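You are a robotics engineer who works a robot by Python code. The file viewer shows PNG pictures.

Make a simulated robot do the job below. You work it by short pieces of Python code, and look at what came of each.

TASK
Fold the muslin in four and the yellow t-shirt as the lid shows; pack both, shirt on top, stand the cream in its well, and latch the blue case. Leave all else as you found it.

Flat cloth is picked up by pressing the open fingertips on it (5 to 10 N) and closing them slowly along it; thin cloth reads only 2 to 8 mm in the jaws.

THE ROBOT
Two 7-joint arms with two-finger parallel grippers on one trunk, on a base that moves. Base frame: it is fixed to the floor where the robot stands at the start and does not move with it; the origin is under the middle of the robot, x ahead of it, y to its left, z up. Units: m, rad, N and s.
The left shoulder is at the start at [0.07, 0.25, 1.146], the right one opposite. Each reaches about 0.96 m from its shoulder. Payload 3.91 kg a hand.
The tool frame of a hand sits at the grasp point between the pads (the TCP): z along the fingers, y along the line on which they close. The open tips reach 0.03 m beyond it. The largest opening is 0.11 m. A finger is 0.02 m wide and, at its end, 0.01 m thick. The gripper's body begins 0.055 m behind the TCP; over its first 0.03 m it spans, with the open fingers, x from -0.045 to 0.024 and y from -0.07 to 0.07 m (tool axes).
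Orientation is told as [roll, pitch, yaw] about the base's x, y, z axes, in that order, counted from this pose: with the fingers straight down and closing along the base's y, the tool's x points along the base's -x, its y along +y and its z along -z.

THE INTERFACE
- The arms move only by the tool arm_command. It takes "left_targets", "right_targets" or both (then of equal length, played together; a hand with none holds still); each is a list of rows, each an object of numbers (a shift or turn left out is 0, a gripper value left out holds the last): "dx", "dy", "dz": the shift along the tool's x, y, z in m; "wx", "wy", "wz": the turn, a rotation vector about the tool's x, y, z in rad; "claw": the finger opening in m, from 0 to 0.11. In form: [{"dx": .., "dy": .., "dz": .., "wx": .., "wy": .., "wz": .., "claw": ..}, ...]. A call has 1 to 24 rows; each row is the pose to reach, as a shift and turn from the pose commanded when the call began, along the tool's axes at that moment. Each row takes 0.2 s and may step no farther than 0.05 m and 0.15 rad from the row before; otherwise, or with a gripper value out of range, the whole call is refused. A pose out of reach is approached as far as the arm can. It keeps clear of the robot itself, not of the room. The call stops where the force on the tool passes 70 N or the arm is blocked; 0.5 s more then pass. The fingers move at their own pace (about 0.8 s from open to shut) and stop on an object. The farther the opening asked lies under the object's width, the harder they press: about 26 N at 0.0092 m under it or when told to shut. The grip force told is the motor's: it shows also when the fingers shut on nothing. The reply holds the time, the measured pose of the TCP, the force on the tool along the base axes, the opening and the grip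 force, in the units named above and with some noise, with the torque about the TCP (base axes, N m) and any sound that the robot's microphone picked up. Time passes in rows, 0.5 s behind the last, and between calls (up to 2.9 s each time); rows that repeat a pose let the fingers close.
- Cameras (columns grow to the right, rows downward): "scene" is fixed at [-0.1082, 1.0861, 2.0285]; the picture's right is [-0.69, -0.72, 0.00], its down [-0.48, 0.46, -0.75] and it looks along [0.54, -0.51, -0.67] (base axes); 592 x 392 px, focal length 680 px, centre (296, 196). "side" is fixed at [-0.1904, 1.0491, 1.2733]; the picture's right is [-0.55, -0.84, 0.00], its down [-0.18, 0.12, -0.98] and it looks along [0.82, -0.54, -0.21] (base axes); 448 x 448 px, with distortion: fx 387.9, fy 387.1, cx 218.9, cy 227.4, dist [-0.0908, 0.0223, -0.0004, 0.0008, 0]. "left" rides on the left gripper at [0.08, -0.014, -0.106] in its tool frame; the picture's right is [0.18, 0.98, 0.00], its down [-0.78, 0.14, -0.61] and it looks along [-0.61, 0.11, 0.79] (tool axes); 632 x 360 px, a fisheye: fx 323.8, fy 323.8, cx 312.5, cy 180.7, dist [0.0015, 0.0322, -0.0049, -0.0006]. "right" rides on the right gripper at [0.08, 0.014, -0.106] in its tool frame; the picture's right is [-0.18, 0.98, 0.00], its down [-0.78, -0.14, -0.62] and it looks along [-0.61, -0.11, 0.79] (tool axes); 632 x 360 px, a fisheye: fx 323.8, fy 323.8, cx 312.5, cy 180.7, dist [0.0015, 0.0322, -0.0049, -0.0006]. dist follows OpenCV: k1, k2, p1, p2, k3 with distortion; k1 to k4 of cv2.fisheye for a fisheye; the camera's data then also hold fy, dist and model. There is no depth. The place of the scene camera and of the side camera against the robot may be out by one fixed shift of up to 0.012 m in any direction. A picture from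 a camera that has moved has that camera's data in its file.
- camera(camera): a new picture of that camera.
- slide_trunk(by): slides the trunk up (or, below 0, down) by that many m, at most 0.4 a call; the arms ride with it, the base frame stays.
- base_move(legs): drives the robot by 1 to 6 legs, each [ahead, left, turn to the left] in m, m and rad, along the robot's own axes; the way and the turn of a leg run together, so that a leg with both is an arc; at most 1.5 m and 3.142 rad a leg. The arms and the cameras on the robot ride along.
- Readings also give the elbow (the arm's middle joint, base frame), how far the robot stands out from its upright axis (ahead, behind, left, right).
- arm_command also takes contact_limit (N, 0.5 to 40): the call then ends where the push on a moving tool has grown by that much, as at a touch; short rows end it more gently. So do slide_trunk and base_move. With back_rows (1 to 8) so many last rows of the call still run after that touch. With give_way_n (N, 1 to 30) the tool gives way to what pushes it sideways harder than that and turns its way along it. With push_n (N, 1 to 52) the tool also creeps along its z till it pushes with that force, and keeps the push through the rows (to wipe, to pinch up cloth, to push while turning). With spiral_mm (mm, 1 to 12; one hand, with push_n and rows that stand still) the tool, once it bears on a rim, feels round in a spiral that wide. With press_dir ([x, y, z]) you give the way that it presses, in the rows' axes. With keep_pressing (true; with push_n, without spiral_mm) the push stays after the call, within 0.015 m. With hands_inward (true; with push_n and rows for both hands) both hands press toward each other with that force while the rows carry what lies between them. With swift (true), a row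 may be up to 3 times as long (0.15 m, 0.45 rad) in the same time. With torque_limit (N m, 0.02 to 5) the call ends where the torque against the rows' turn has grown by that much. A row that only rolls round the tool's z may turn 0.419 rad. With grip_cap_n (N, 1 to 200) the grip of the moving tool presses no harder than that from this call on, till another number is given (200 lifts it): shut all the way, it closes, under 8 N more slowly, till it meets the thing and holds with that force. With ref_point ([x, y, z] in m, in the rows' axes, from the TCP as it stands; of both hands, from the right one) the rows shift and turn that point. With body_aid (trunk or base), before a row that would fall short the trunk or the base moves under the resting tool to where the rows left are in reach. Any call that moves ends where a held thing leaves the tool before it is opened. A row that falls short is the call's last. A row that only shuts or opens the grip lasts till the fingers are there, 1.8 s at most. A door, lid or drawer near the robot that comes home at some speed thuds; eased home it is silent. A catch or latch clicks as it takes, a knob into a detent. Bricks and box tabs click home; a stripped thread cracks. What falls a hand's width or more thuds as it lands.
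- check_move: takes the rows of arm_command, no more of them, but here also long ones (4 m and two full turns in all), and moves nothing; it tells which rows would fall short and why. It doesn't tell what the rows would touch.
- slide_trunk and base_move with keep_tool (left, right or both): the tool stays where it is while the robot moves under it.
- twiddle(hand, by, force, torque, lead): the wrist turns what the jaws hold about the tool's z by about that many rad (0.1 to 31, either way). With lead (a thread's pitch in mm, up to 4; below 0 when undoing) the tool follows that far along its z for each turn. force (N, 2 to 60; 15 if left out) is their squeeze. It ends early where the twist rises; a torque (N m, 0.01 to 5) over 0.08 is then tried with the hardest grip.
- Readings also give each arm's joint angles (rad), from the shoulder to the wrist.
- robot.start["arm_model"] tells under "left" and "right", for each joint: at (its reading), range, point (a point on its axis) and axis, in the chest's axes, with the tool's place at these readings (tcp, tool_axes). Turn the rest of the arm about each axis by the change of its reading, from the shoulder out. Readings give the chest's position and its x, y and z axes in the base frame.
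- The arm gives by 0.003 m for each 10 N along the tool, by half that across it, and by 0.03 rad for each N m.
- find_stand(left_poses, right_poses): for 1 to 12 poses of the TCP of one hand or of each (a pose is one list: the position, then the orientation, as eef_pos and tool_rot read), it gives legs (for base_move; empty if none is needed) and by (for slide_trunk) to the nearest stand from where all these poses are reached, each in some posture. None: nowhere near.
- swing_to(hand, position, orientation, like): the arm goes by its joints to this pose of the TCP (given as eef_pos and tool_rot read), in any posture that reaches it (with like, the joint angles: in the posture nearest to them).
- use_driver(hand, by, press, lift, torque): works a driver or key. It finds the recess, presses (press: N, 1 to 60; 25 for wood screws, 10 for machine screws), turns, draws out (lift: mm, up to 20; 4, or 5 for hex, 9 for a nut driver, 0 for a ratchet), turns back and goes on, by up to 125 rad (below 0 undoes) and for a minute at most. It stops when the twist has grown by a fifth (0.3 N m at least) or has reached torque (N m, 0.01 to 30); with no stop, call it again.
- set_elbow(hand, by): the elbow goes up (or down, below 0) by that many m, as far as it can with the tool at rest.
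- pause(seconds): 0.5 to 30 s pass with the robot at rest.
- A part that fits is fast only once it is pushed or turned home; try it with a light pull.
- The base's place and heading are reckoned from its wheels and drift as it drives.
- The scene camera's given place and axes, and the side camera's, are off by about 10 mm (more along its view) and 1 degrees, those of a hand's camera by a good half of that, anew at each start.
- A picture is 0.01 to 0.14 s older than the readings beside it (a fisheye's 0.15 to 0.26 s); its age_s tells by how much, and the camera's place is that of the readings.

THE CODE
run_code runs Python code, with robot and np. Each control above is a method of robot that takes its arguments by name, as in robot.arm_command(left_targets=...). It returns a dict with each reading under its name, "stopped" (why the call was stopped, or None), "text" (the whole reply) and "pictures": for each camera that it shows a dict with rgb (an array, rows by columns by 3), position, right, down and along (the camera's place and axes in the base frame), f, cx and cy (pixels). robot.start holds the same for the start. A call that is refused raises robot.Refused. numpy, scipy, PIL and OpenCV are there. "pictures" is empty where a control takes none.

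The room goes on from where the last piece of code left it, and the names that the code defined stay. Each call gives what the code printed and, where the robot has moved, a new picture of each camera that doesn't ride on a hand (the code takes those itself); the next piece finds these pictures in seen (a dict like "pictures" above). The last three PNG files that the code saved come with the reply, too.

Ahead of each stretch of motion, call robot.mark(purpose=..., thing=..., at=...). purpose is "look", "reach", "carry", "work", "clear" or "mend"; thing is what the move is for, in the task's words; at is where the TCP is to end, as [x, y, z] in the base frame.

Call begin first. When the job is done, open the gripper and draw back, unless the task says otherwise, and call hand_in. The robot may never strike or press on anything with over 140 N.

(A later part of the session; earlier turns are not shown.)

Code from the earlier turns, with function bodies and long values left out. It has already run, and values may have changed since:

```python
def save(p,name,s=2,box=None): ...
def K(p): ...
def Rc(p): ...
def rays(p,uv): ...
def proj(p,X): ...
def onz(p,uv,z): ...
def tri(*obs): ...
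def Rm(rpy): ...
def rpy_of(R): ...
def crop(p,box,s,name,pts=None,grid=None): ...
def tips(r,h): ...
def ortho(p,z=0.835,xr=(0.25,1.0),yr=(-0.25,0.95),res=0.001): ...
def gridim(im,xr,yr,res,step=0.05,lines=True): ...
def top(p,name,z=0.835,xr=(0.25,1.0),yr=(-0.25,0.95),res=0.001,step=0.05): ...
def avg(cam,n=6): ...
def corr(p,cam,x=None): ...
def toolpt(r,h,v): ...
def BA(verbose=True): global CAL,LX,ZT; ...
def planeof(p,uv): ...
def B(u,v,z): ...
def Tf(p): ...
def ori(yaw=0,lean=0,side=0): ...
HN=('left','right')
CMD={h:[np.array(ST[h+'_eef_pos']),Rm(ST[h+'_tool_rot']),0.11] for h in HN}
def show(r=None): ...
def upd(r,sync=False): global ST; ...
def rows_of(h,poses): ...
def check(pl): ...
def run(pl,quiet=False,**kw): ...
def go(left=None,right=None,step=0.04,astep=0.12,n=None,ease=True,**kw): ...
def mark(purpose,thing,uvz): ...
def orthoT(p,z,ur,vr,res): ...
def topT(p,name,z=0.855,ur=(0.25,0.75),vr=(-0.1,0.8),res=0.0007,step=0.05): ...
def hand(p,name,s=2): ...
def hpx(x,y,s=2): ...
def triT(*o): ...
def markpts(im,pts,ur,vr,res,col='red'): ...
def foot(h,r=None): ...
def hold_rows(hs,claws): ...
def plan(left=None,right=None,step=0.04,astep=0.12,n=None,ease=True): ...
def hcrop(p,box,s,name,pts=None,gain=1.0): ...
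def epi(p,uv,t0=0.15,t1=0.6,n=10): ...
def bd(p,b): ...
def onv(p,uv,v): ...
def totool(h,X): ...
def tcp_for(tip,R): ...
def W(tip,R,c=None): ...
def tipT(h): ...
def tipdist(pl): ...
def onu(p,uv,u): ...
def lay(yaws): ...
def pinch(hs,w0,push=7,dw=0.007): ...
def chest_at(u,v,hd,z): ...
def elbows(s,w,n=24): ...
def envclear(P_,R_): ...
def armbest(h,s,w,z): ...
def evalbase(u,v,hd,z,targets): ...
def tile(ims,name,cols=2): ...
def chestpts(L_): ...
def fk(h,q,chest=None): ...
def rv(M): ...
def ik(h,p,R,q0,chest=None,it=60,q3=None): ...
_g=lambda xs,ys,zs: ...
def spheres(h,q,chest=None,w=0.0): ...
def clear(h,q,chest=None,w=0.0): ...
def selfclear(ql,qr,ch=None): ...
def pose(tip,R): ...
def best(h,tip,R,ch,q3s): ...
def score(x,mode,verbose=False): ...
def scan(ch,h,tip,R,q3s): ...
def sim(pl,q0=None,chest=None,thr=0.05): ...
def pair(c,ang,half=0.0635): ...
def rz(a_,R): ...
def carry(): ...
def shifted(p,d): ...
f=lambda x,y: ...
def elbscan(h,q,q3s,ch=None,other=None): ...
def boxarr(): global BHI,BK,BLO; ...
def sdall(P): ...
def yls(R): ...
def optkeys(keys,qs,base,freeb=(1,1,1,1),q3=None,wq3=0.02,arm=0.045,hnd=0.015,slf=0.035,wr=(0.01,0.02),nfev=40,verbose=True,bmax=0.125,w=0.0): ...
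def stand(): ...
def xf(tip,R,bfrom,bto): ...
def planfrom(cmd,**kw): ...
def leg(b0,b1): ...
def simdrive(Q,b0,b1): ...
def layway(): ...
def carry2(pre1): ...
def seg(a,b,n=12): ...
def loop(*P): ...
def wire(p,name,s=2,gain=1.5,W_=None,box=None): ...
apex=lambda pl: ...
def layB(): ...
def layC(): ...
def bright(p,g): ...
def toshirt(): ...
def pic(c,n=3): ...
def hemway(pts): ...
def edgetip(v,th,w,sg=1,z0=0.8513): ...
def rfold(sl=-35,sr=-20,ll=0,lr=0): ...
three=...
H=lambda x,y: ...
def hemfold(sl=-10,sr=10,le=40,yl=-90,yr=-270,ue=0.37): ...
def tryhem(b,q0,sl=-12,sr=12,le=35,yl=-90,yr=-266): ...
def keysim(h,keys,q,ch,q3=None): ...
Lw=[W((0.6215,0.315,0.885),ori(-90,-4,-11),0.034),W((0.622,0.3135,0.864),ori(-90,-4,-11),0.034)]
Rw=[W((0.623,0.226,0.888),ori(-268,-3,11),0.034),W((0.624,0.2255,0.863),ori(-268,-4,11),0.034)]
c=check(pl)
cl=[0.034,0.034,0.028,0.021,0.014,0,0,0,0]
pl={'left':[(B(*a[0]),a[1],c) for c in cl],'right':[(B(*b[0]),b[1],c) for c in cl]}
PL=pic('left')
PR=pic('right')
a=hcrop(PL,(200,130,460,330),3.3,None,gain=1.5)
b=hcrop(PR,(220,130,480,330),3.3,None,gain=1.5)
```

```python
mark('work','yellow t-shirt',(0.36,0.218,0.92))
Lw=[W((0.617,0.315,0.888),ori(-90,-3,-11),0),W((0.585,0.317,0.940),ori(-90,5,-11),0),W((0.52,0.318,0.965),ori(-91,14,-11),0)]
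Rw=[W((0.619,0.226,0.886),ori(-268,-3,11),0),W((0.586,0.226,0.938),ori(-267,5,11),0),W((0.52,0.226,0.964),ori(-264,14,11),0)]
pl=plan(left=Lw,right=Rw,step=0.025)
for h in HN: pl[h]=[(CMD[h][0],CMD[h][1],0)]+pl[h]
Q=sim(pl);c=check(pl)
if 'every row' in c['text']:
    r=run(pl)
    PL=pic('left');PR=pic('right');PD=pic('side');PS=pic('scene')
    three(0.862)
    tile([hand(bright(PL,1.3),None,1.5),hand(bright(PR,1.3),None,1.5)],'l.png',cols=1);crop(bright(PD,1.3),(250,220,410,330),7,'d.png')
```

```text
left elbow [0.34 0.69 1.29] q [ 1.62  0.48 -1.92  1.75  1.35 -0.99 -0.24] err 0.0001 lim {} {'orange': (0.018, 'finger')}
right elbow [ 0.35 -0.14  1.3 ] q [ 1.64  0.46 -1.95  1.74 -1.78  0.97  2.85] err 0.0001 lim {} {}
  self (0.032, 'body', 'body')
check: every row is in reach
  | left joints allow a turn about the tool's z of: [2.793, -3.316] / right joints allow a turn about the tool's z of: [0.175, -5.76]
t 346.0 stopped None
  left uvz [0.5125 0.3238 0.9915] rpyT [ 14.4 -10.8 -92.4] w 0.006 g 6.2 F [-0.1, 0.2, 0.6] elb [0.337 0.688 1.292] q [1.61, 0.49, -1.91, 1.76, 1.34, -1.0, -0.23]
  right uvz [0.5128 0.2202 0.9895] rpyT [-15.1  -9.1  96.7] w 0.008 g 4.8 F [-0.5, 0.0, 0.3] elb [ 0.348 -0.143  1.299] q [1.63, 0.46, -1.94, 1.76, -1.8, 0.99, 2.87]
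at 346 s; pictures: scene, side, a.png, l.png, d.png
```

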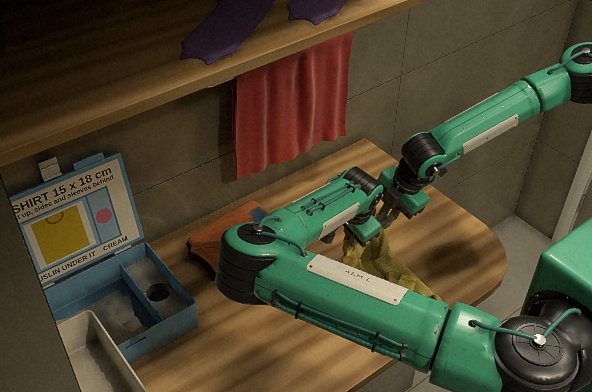

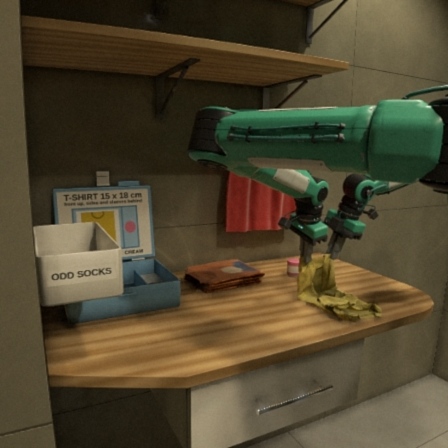

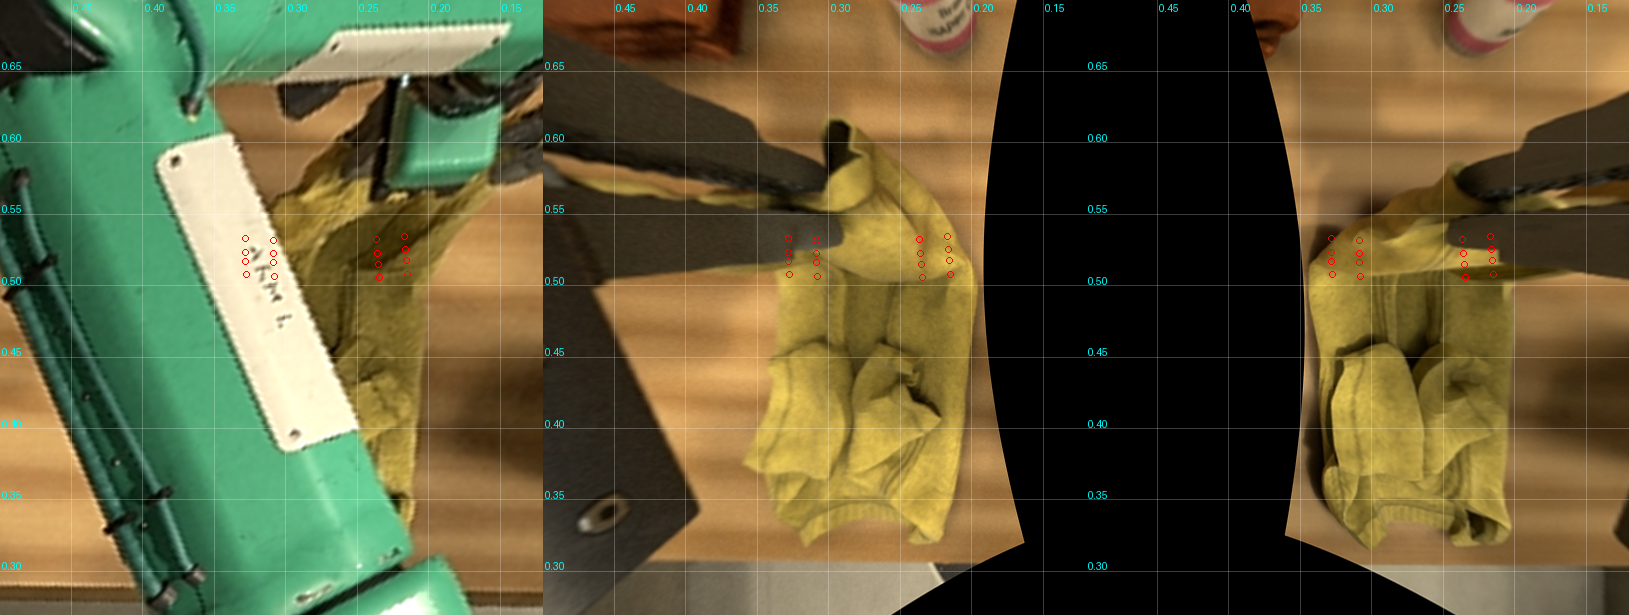

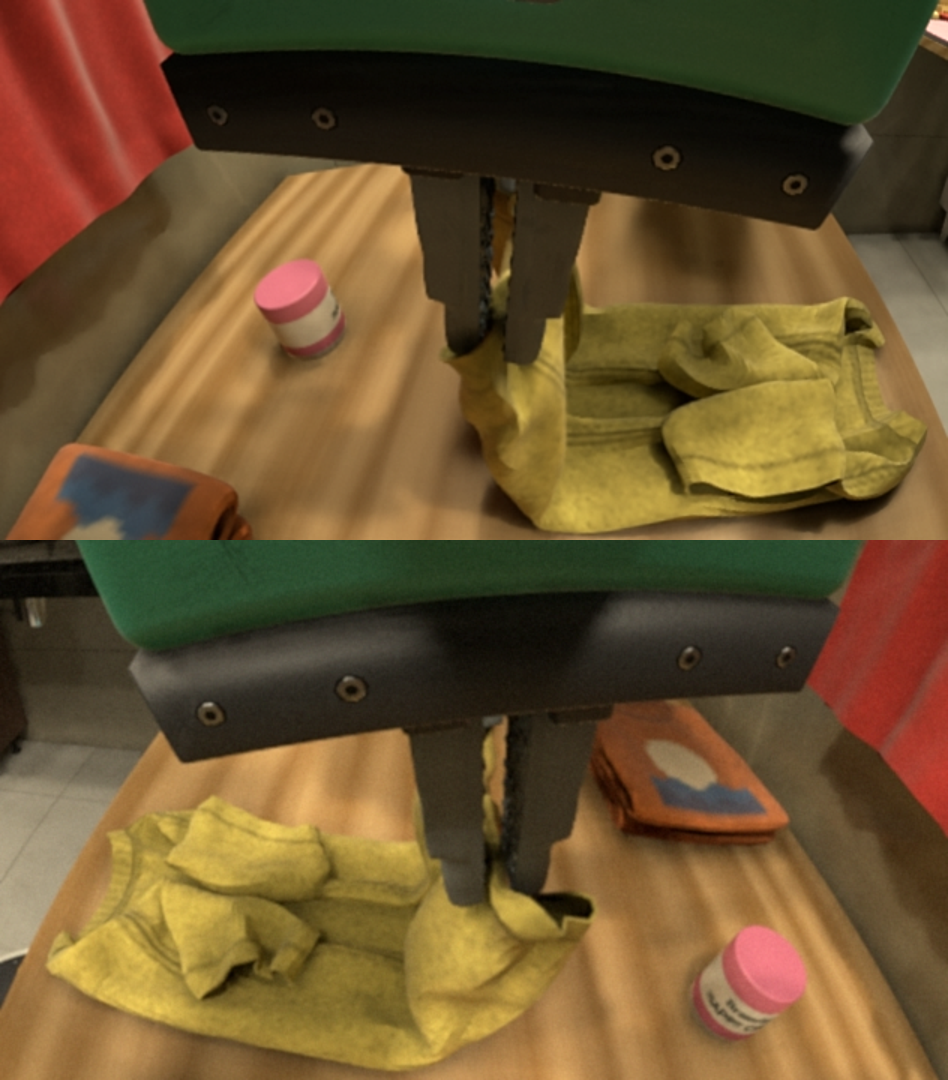

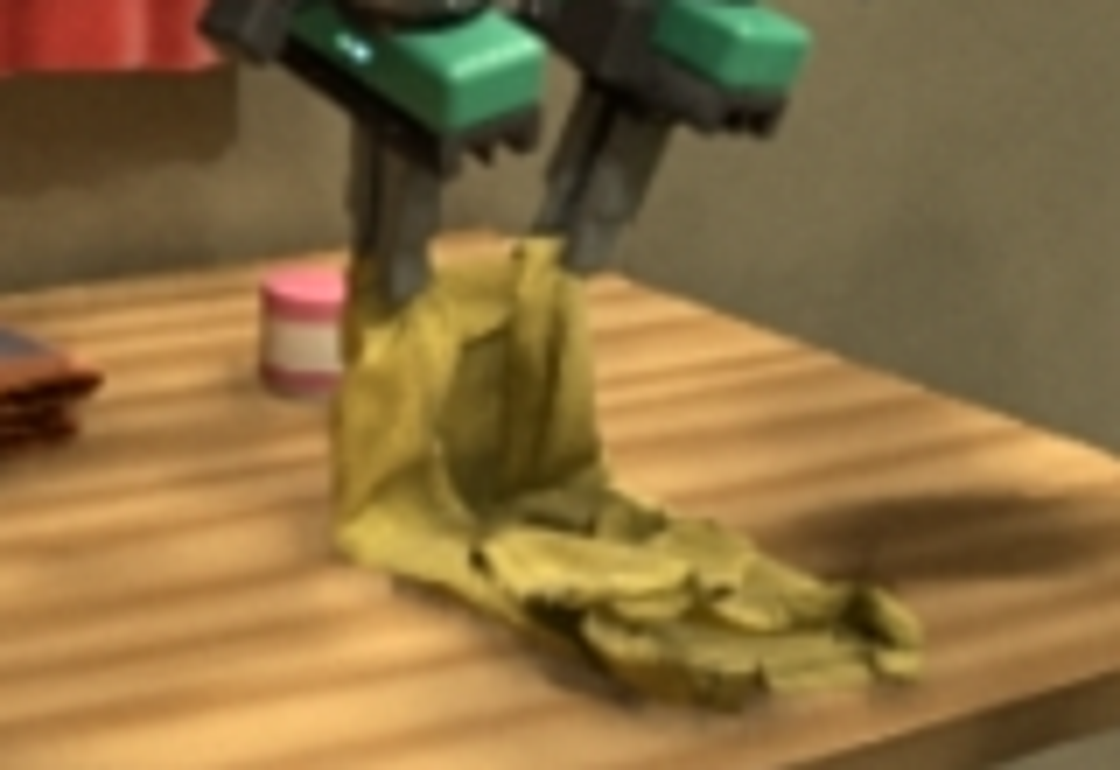

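```python
Lw=[W((0.455,0.319,0.954),ori(-92,22,-11),0),W((0.41,0.320,0.926),ori(-94,28,-11),0),W((0.385,0.320,0.898),ori(-95,31,-11),0)]
Rw=[W((0.455,0.227,0.953),ori(-259,21,11),0),W((0.41,0.228,0.925),ori(-255,27,11),0),W((0.385,0.229,0.897),ori(-253,30,11),0)]
pl=plan(left=Lw,right=Rw,step=0.025)
Q=sim(pl);c=check(pl)
if 'every row' in c['text']:
    r=run(pl)
    PL=pic('left');PR=pic('right');PD=pic('side');PS=pic('scene')
    three(0.866)
    tile([hand(bright(PL,1.3),None,1.5),hand(bright(PR,1.3),None,1.5)],'l.png',cols=1);crop(bright(PD,1.3),(250,220,410,330),7,'d.png')
```

```text
left elbow [0.33 0.7  1.23] q [ 1.44  0.51 -2.08  2.19  0.5  -1.19  0.37] err 0.0 lim {} {}
right elbow [ 0.29 -0.18  1.11] q [ 1.06  0.57 -1.66  2.17 -2.68  1.39  2.98] err 0.0002 lim {7: 0.02} {}
  self (0.029, 'body', 'body')
check: every row is in reach
  | left joints allow a turn about the tool's z of: [3.84, -4.363] / right joints allow a turn about the tool's z of: [0.349, -6.283]
t 348.4 stopped None
  left uvz [0.3693 0.326  0.9209] rpyT [ 31.7  -7.8 -97.3] w 0.0046 g 25.9 F [-0.5, 0.3, 0.4] elb [0.327 0.698 1.223] q [1.42, 0.51, -2.06, 2.19, 0.5, -1.2, 0.36]
  right uvz [0.3702 0.2243 0.9201] rpyT [-31.7  -1.7 106.9] w 0.0078 g 5.3 F [0.2, -0.2, 0.0] elb [ 0.289 -0.177  1.118] q [1.08, 0.56, -1.69, 2.17, -2.68, 1.38, 3.02]
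at 349 s; pictures: scene, side, a.png, l.png, d.png
```

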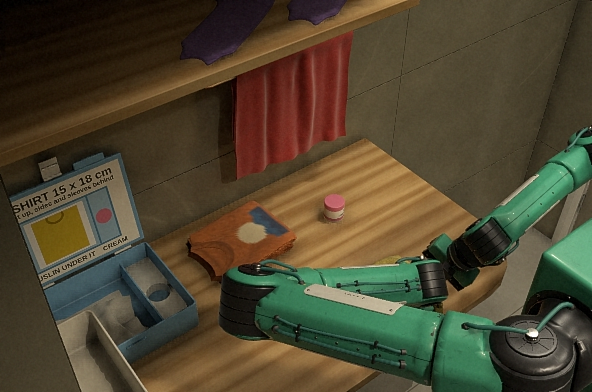

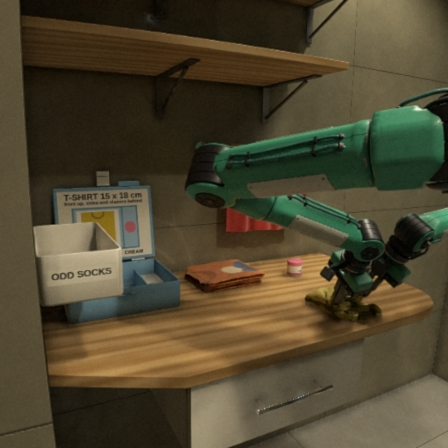

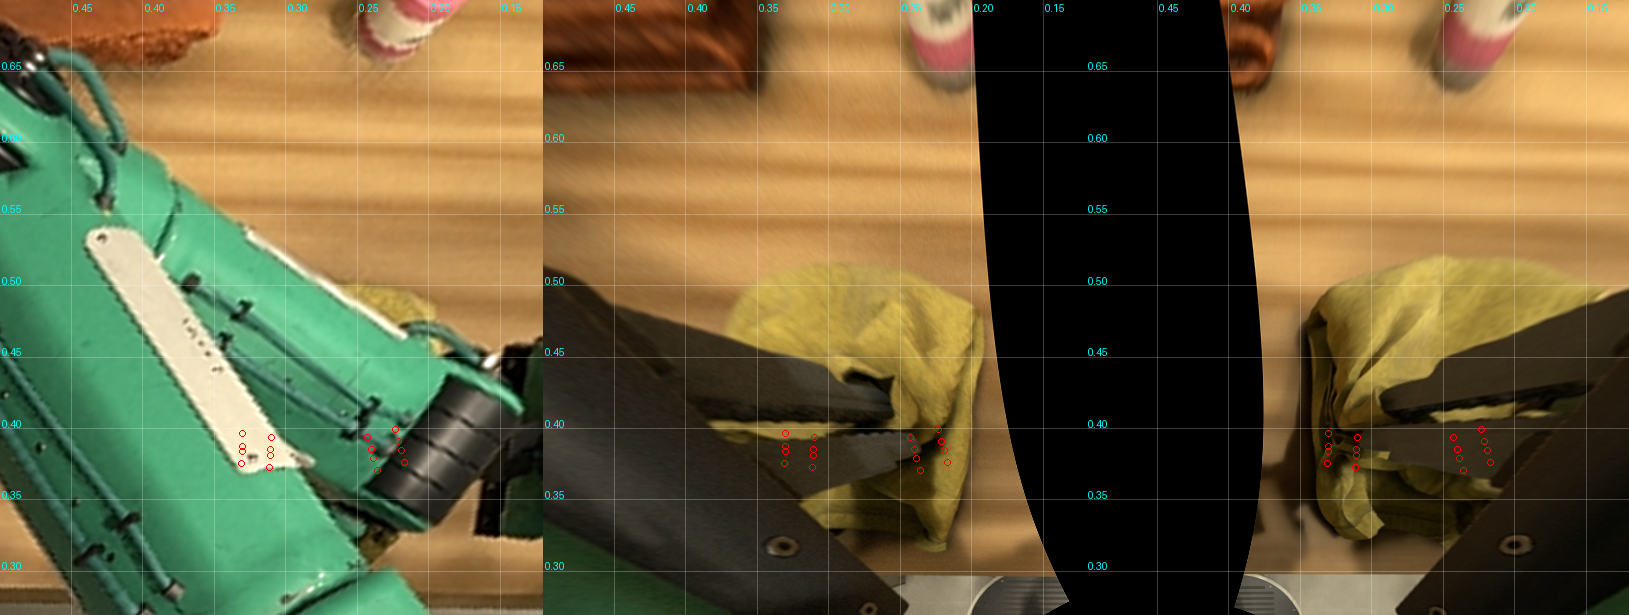

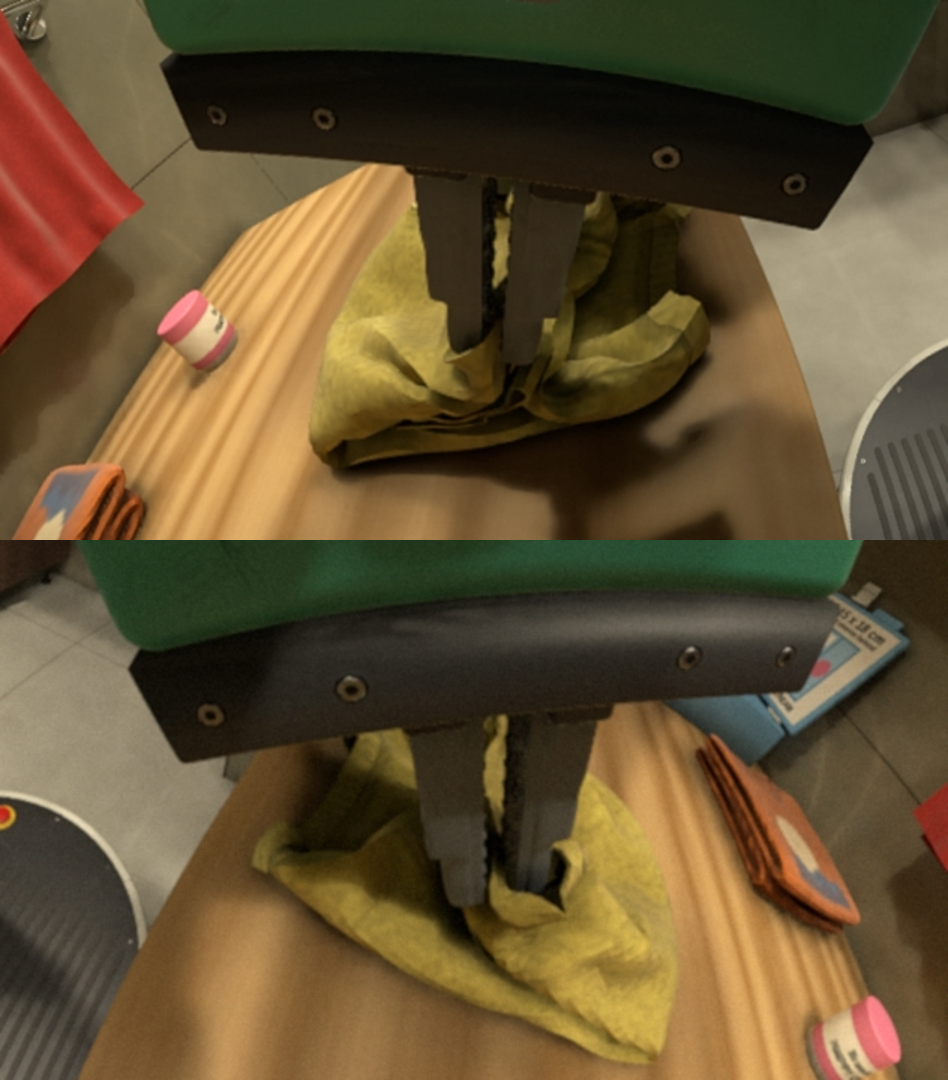

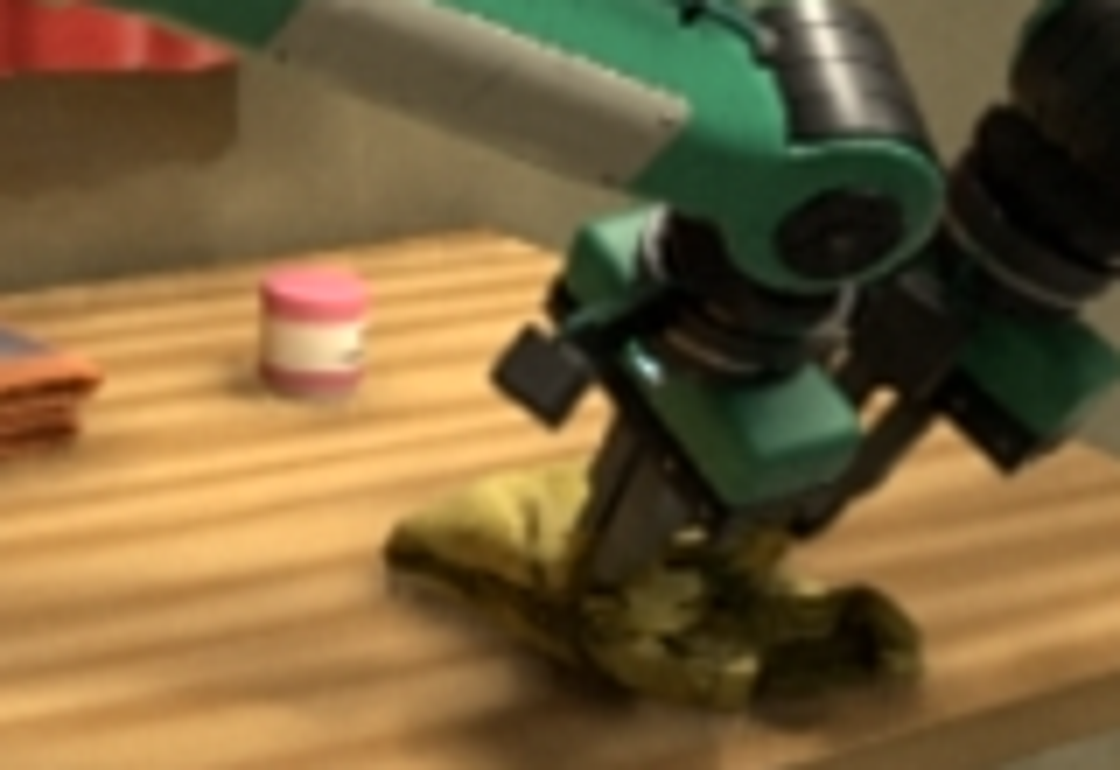

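```python
p1=plan(left=[W((0.381,0.321,0.889),ori(-95,31,-11),0)],right=[W((0.381,0.227,0.888),ori(-252,30,11),0)],n=2,ease=False)
last={h:p1[h][-1] for h in HN}
for h in HN: p1[h]+= [(last[h][0],last[h][1],0.022)]*2
p2=planfrom({h:p1[h][-1] for h in HN},left=[W((0.366,0.323,0.914),ori(-95,28,-11),0.026),W((0.385,0.325,0.955),ori(-93,16,-11),0.034),W((0.455,0.324,0.95),ori(-90,2,-10),0.04)],
   right=[W((0.366,0.225,0.913),ori(-251,27,11),0.026),W((0.385,0.222,0.955),ori(-253,16,11),0.034),W((0.455,0.222,0.95),ori(-264,2,10),0.04)],step=0.03)
pl={h:p1[h]+p2[h] for h in HN}
Q=sim(pl);c=check(pl)
if 'every row' in c['text']:
    mark('clear','yellow t-shirt',(0.454,0.217,0.98))
    r=run(pl)
    PL=pic('left');PR=pic('right');PD=pic('side');PS=pic('scene')
    ur=(0.28,0.55);vr=(0.15,0.40);res=0.0004
    ims=[markpts(topT(bright(p,1.3),None,z=0.87,ur=ur,vr=vr,res=res,step=0.02),foot('left')+foot('right'),ur,vr,res) for p in(PL,PR,PS)]
    tile(ims,'a.png',cols=3)
    tile([hand(bright(PL,1.3),None,1.5),hand(bright(PR,1.3),None,1.5)],'l.png',cols=1);crop(bright(PD,1.3),(280,250,400,330),9,'d.png')
```

```text
left elbow [0.34 0.69 1.29] q [ 1.6   0.5  -1.93  1.81  1.53 -1.05 -0.28] err 0.0001 lim {} {}
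right elbow [ 0.32 -0.16  1.16] q [ 1.22  0.52 -1.44  1.8  -1.86  1.42  2.73] err 0.0002 lim {7: 0.02} {}
  self (0.031, 'body', 'body')
check: every row is in reach
  | left joints allow a turn about the tool's z of: [2.618, -3.316] / right joints allow a turn about the tool's z of: [0.349, -5.76]
t 351.4 stopped None
  left uvz [0.4544 0.3292 0.9772] rpyT [  1.9 -10.  -90.2] w 0.0384 g 0.0 F [0.1, -0.1, 0.2] elb [0.334 0.696 1.286] q [1.59, 0.51, -1.91, 1.82, 1.52, -1.07, -0.26]
  right uvz [0.454  0.2172 0.9769] rpyT [ -2.8 -10.   95.9] w 0.0388 g 0.1 F [-0.5, -0.2, 0.0] elb [ 0.306 -0.159  1.131] q [1.12, 0.51, -1.31, 1.82, -1.93, 1.51, 2.72]
at 351 s; pictures: scene, side, a.png, l.png, d.png
```

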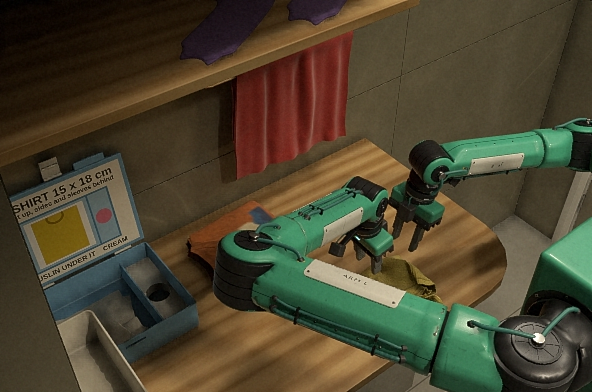

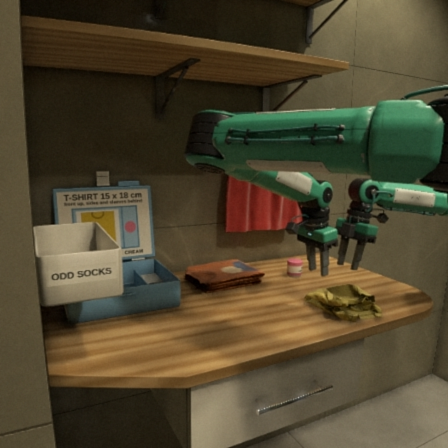

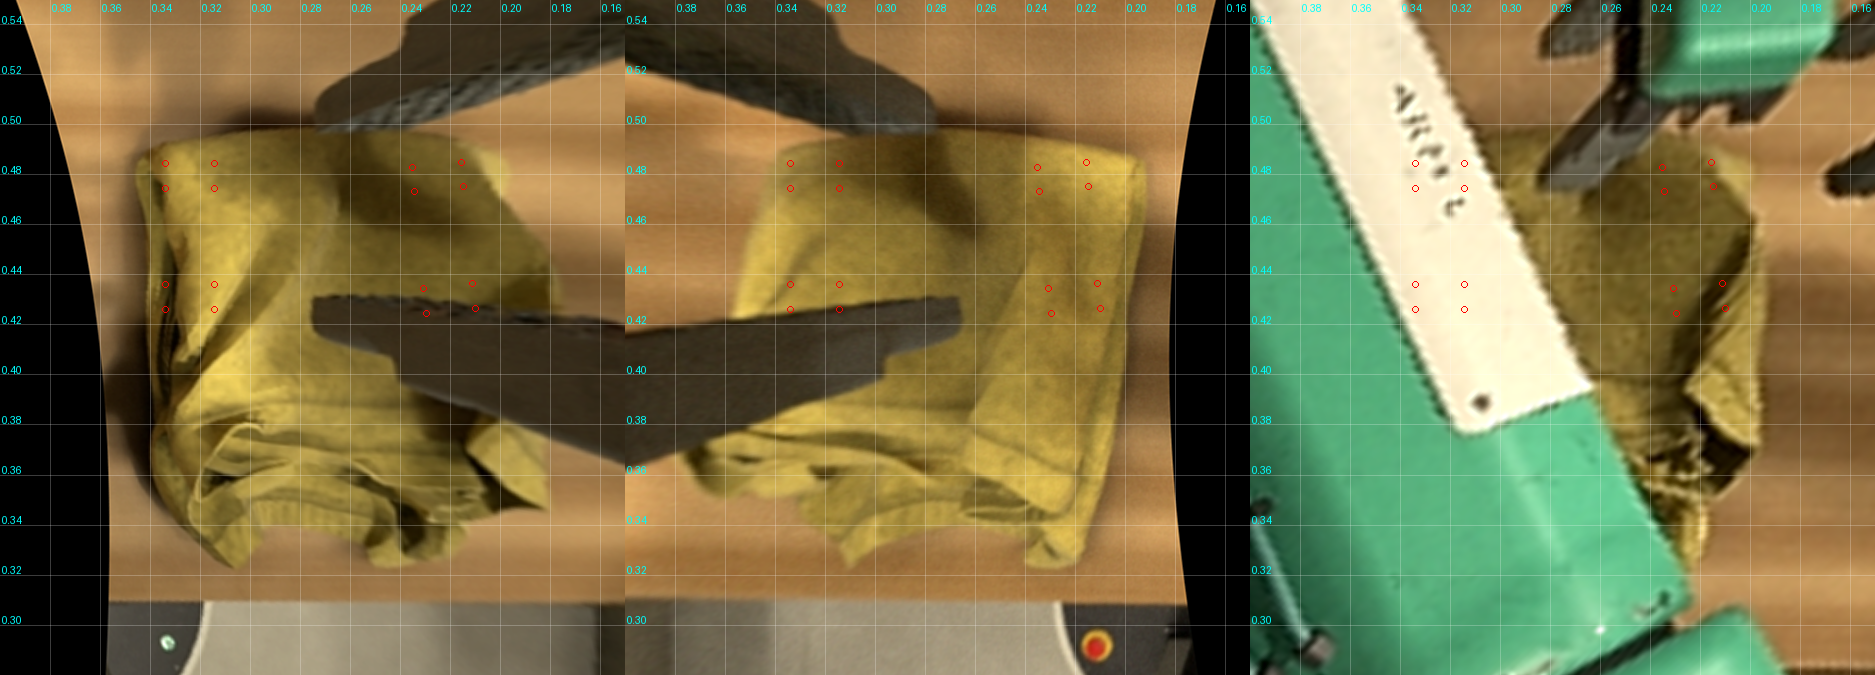

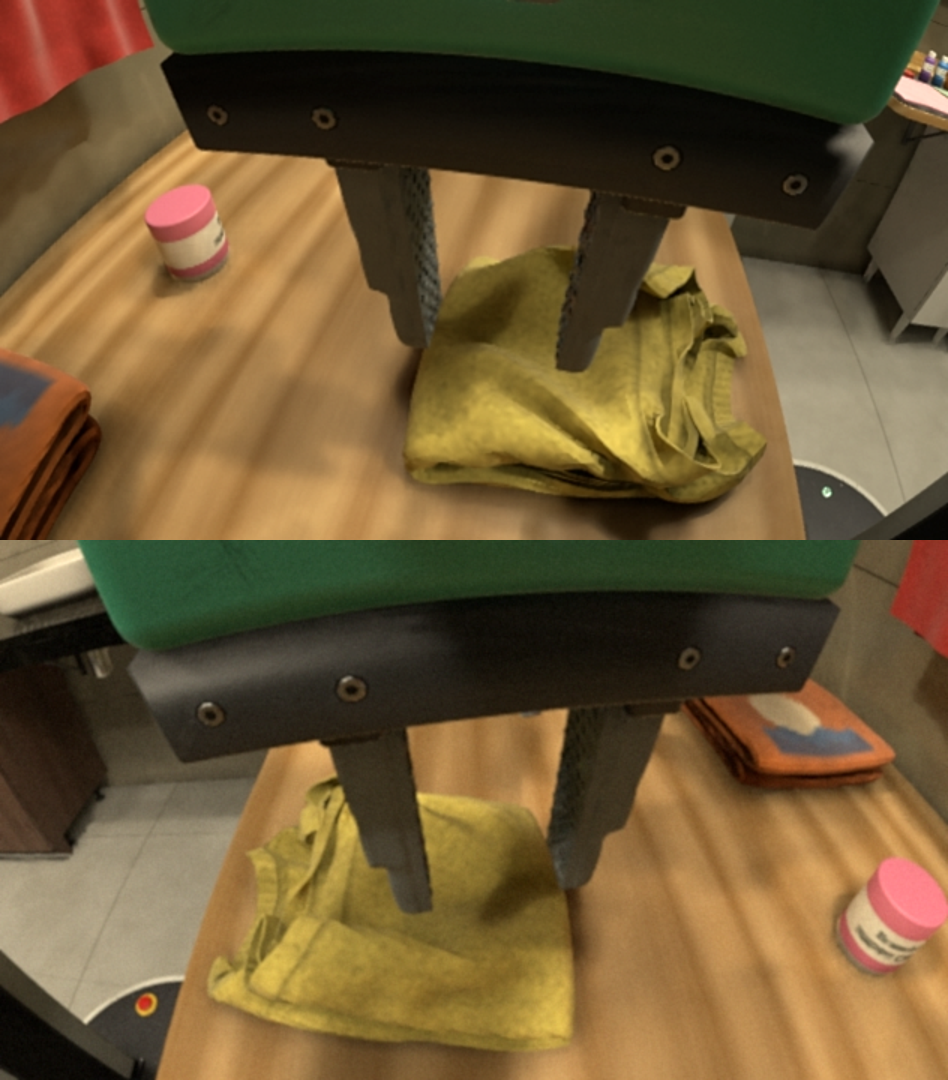

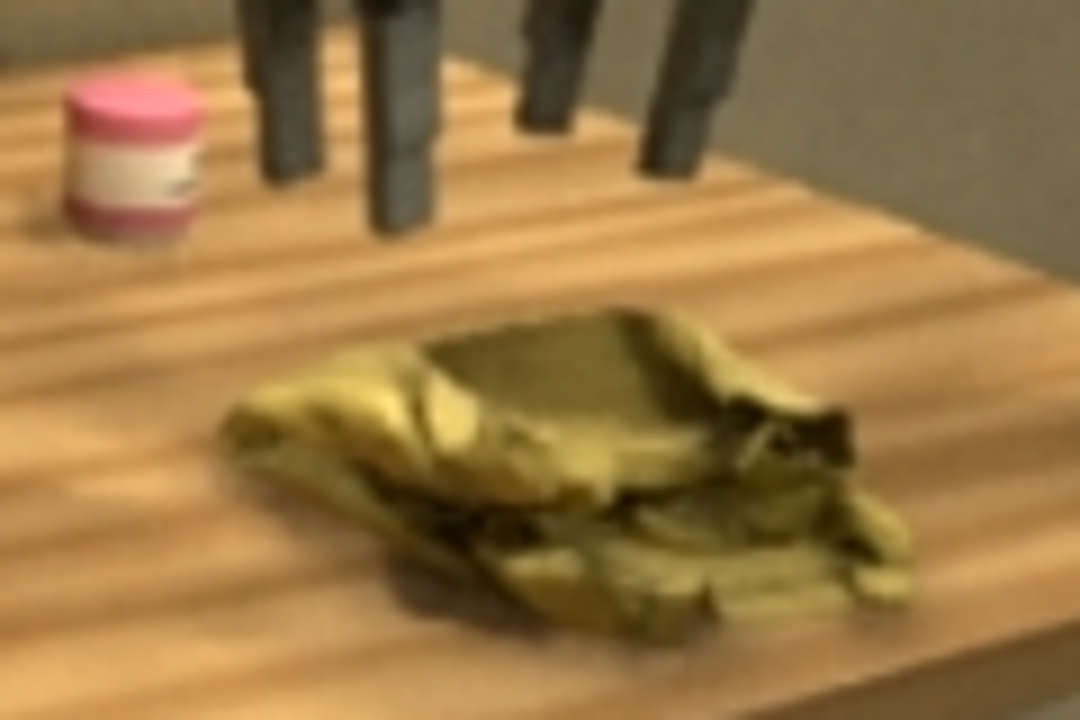

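```python
SHF=(PL,PR,PS,PD)
Lw=[W((0.476,0.323,0.915),ori(-90,-6,-9),0.038),W((0.481,0.322,0.888),ori(-90,-11,-8),0.038),W((0.479,0.322,0.868),ori(-90,-12,-8),0.038)]
Rw=[W((0.476,0.222,0.915),ori(-266,-6,9),0.038),W((0.481,0.222,0.886),ori(-268,-11,8),0.038),W((0.479,0.222,0.866),ori(-268,-12,8),0.038)]
pl=plan(left=Lw,right=Rw,step=0.018);Q=sim(pl);c=check(pl)
if 'every row' in c['text']:
    mark('reach','yellow t-shirt',(0.485,0.326,0.891))
    r=run(pl)
    PL=pic('left');PR=pic('right')
    a=hcrop(PL,(200,110,500,350),2.8,None,gain=1.5);b=hcrop(PR,(140,110,440,350),2.8,None,gain=1.5)
    tile([a,b],'a.png')
    print(tipT('left'),tipT('right'))
```

```text
left elbow [0.35 0.65 1.23] q [ 1.43  0.38 -1.9   1.44  1.76 -1.16 -0.58] err 0.0001 lim {} {}
right elbow [ 0.32 -0.11  1.1 ] q [ 1.06  0.38 -1.34  1.44 -1.79  1.52  2.54] err 0.0001 lim {} {}
  self (0.033, 'body', 'body')
check: every row is in reach
  | left joints allow a turn about the tool's z of: [2.443, -3.665] / right joints allow a turn about the tool's z of: [0.524, -5.411]
t 352.9 stopped None
  left uvz [0.486  0.3264 0.8948] rpyT [-12.   -7.7 -89.2] w 0.0384 g 0.1 F [0.0, 0.2, 1.0] elb [0.35  0.647 1.227] q [1.43, 0.38, -1.91, 1.45, 1.75, -1.16, -0.57]
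  right uvz [0.4849 0.2185 0.8914] rpyT [12.  -8.2 90.9] w 0.0388 g 0.1 F [0.0, -0.4, 0.3] elb [ 0.312 -0.113  1.103] q [1.05, 0.38, -1.34, 1.44, -1.8, 1.52, 2.55]
[0.4798 0.3224 0.8657] [0.4787 0.2225 0.8624]
at 353 s; pictures: scene, side, a.png
```

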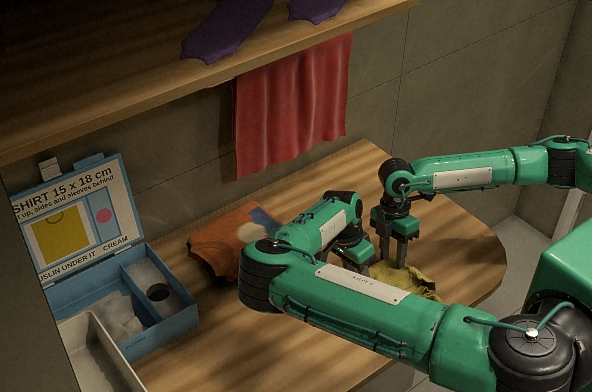

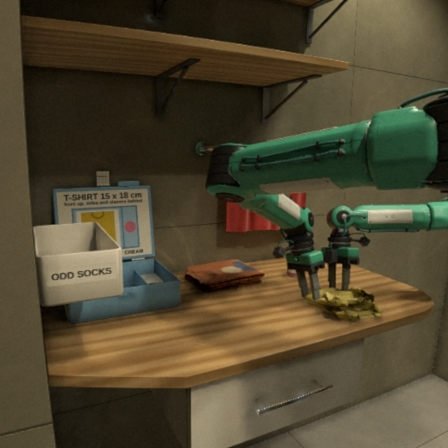

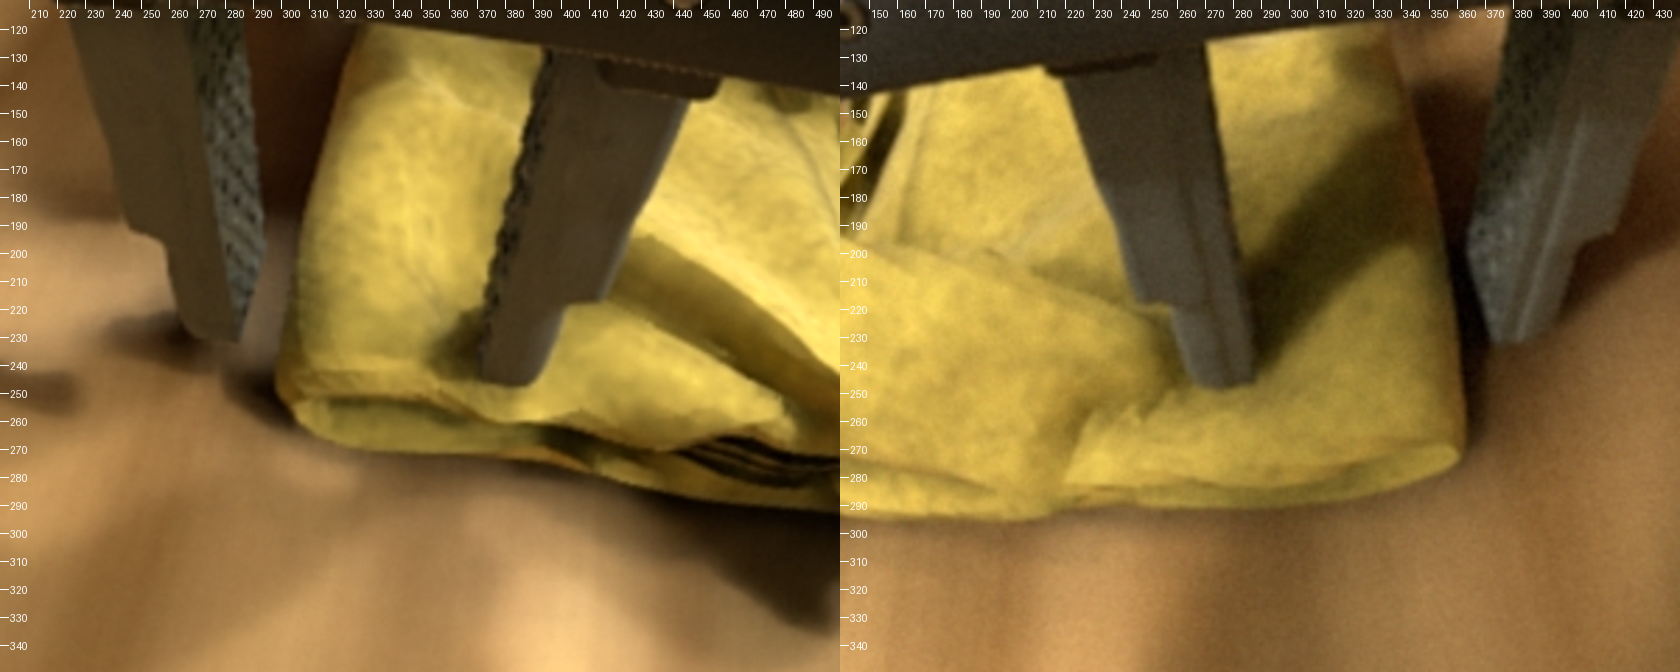

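```python
a=W((0.4765,0.3215,0.863),ori(-90,-10,-8));b=W((0.4775,0.222,0.860),ori(-268,-10,8))
cl=[0.038,0.038,0.031,0.024,0.017,0,0,0,0]
pl={'left':[(B(*a[0]),a[1],c) for c in cl],'right':[(B(*b[0]),b[1],c) for c in cl]}
r=run(pl,push_n=6)
PL=pic('left');PR=pic('right')
a=hcrop(PL,(200,110,500,350),2.8,None,gain=1.4);b=hcrop(PR,(140,110,440,350),2.8,None,gain=1.4)
tile([a,b],'a.png')
print(tipT('left'),tipT('right'))
```

```text
| left joints allow a turn about the tool's z of: [2.443, -3.84] / right joints allow a turn about the tool's z of: [0.698, -5.585]
t 356.3 stopped None
  left uvz [0.4814 0.3257 0.8901] rpyT [-10.2  -7.6 -89.5] w 0.0086 g 17.3 F [-0.2, 0.4, 6.5] elb [0.349 0.649 1.225] q [1.43, 0.38, -1.92, 1.48, 1.7, -1.13, -0.54]
  right uvz [0.4823 0.2189 0.8869] rpyT [ 9.7 -8.2 91.2] w 0.008 g 17.3 F [0.5, -0.3, 6.3] elb [ 0.31  -0.118  1.1  ] q [1.04, 0.39, -1.35, 1.47, -1.84, 1.49, 2.57]
[0.4761 0.3218 0.8608] [0.4771 0.223  0.8576]
at 356 s; pictures: scene, side, a.png
```

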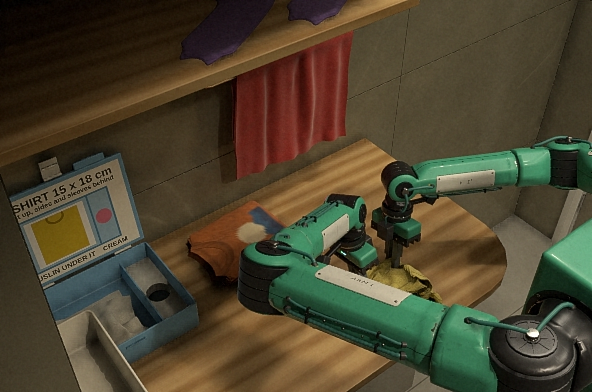

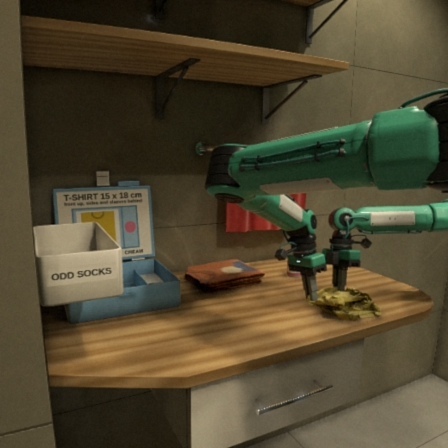

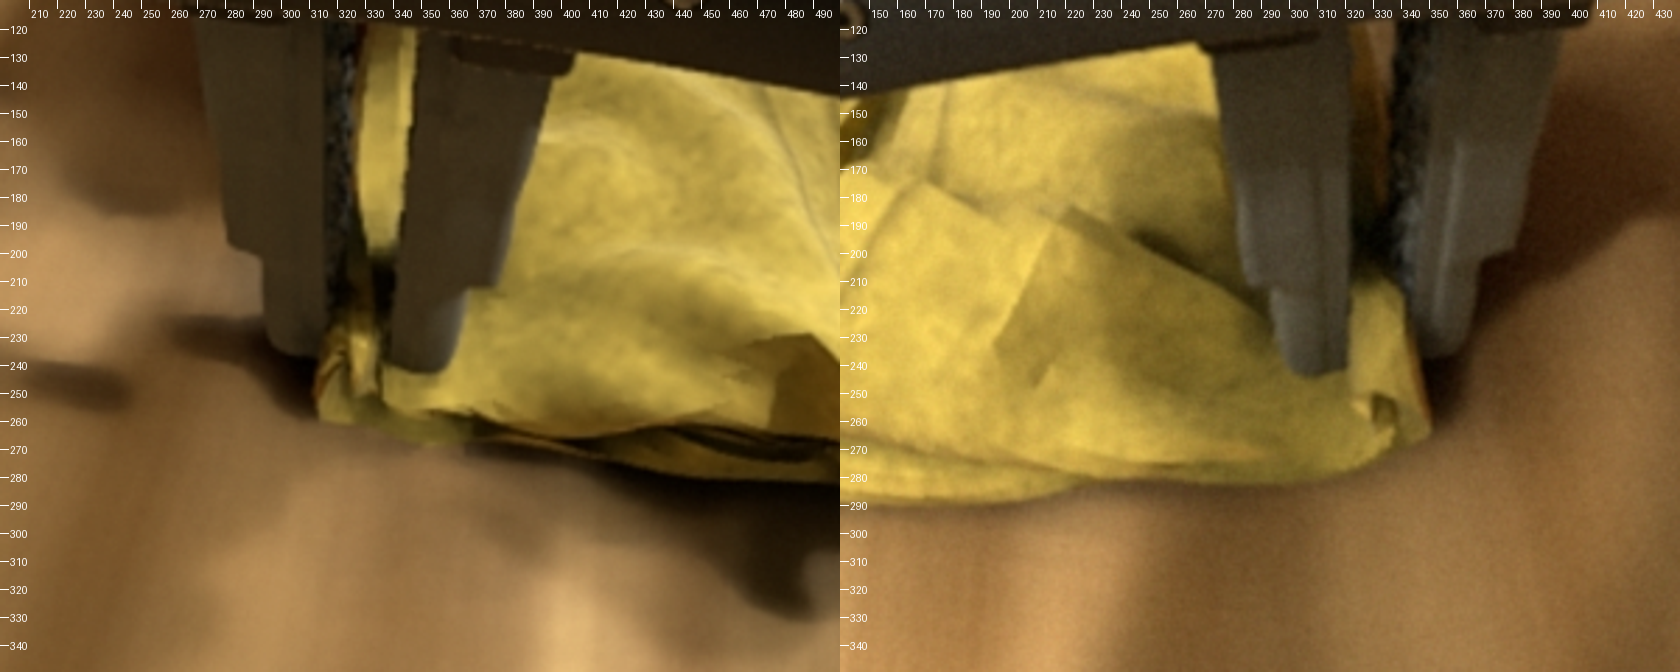

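```python
mark('carry','yellow t-shirt',(0.66,0.88,0.925))
Lw=[W((0.474,0.322,0.895),ori(-90,-10,-8),0),W((0.462,0.324,0.97),ori(-91,-4,-8),0),W((0.485,0.345,1.06),ori(-96,6,-7),0)]
Rw=[W((0.475,0.223,0.892),ori(-268,-10,8),0),W((0.463,0.225,0.967),ori(-267,-4,8),0),W((0.478,0.246,1.055),ori(-264,6,9),0)]
pl=plan(left=Lw,right=Rw,step=0.025)
for h in HN: pl[h]=[(CMD[h][0],CMD[h][1],0)]+pl[h]
Q=sim(pl);c=check(pl);print(tipdist(pl))
if 'every row' in c['text']:
    r=run(pl)
    PL=pic('left');PR=pic('right');PD=pic('side');PS=pic('scene')
    tile([hand(bright(PL,1.3),None,1.5),hand(bright(PR,1.3),None,1.5)],'l.png',cols=1);crop(bright(PD,1.3),(270,190,400,330),7,'d.png')
```

```text
left elbow [0.32 0.71 1.35] q [ 1.76  0.54 -1.83  1.82  1.63 -1.22 -0.43] err 0.0 lim {} {}
right elbow [ 0.34 -0.13  1.18] q [ 1.28  0.42 -1.25  1.79 -1.85  1.64  2.76] err 0.0002 lim {} {}
  self (0.03, 'body', 'body')
check: every row is in reach
[0.099 0.099 0.099 0.099 0.099 0.099 0.099 0.099 0.099 0.099 0.099]
  | left joints allow a turn about the tool's z of: [2.443, -3.665] / right joints allow a turn about the tool's z of: [0.349, -5.76]
t 359.4 stopped None
  left uvz [0.4818 0.35   1.087 ] rpyT [  6.7  -6.6 -96.1] w 0.0074 g 14.5 F [-0.4, -0.2, 0.1] elb [0.32  0.711 1.346] q [1.76, 0.55, -1.83, 1.83, 1.62, -1.22, -0.41]
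  right uvz [0.4747 0.2412 1.0816] rpyT [-6.7 -8.3 96.3] w 0.007 g 14.9 F [0.0, 0.6, 0.2] elb [ 0.339 -0.132  1.183] q [1.28, 0.43, -1.24, 1.8, -1.85, 1.64, 2.77]
at 360 s; pictures: scene, side, l.png, d.png
```

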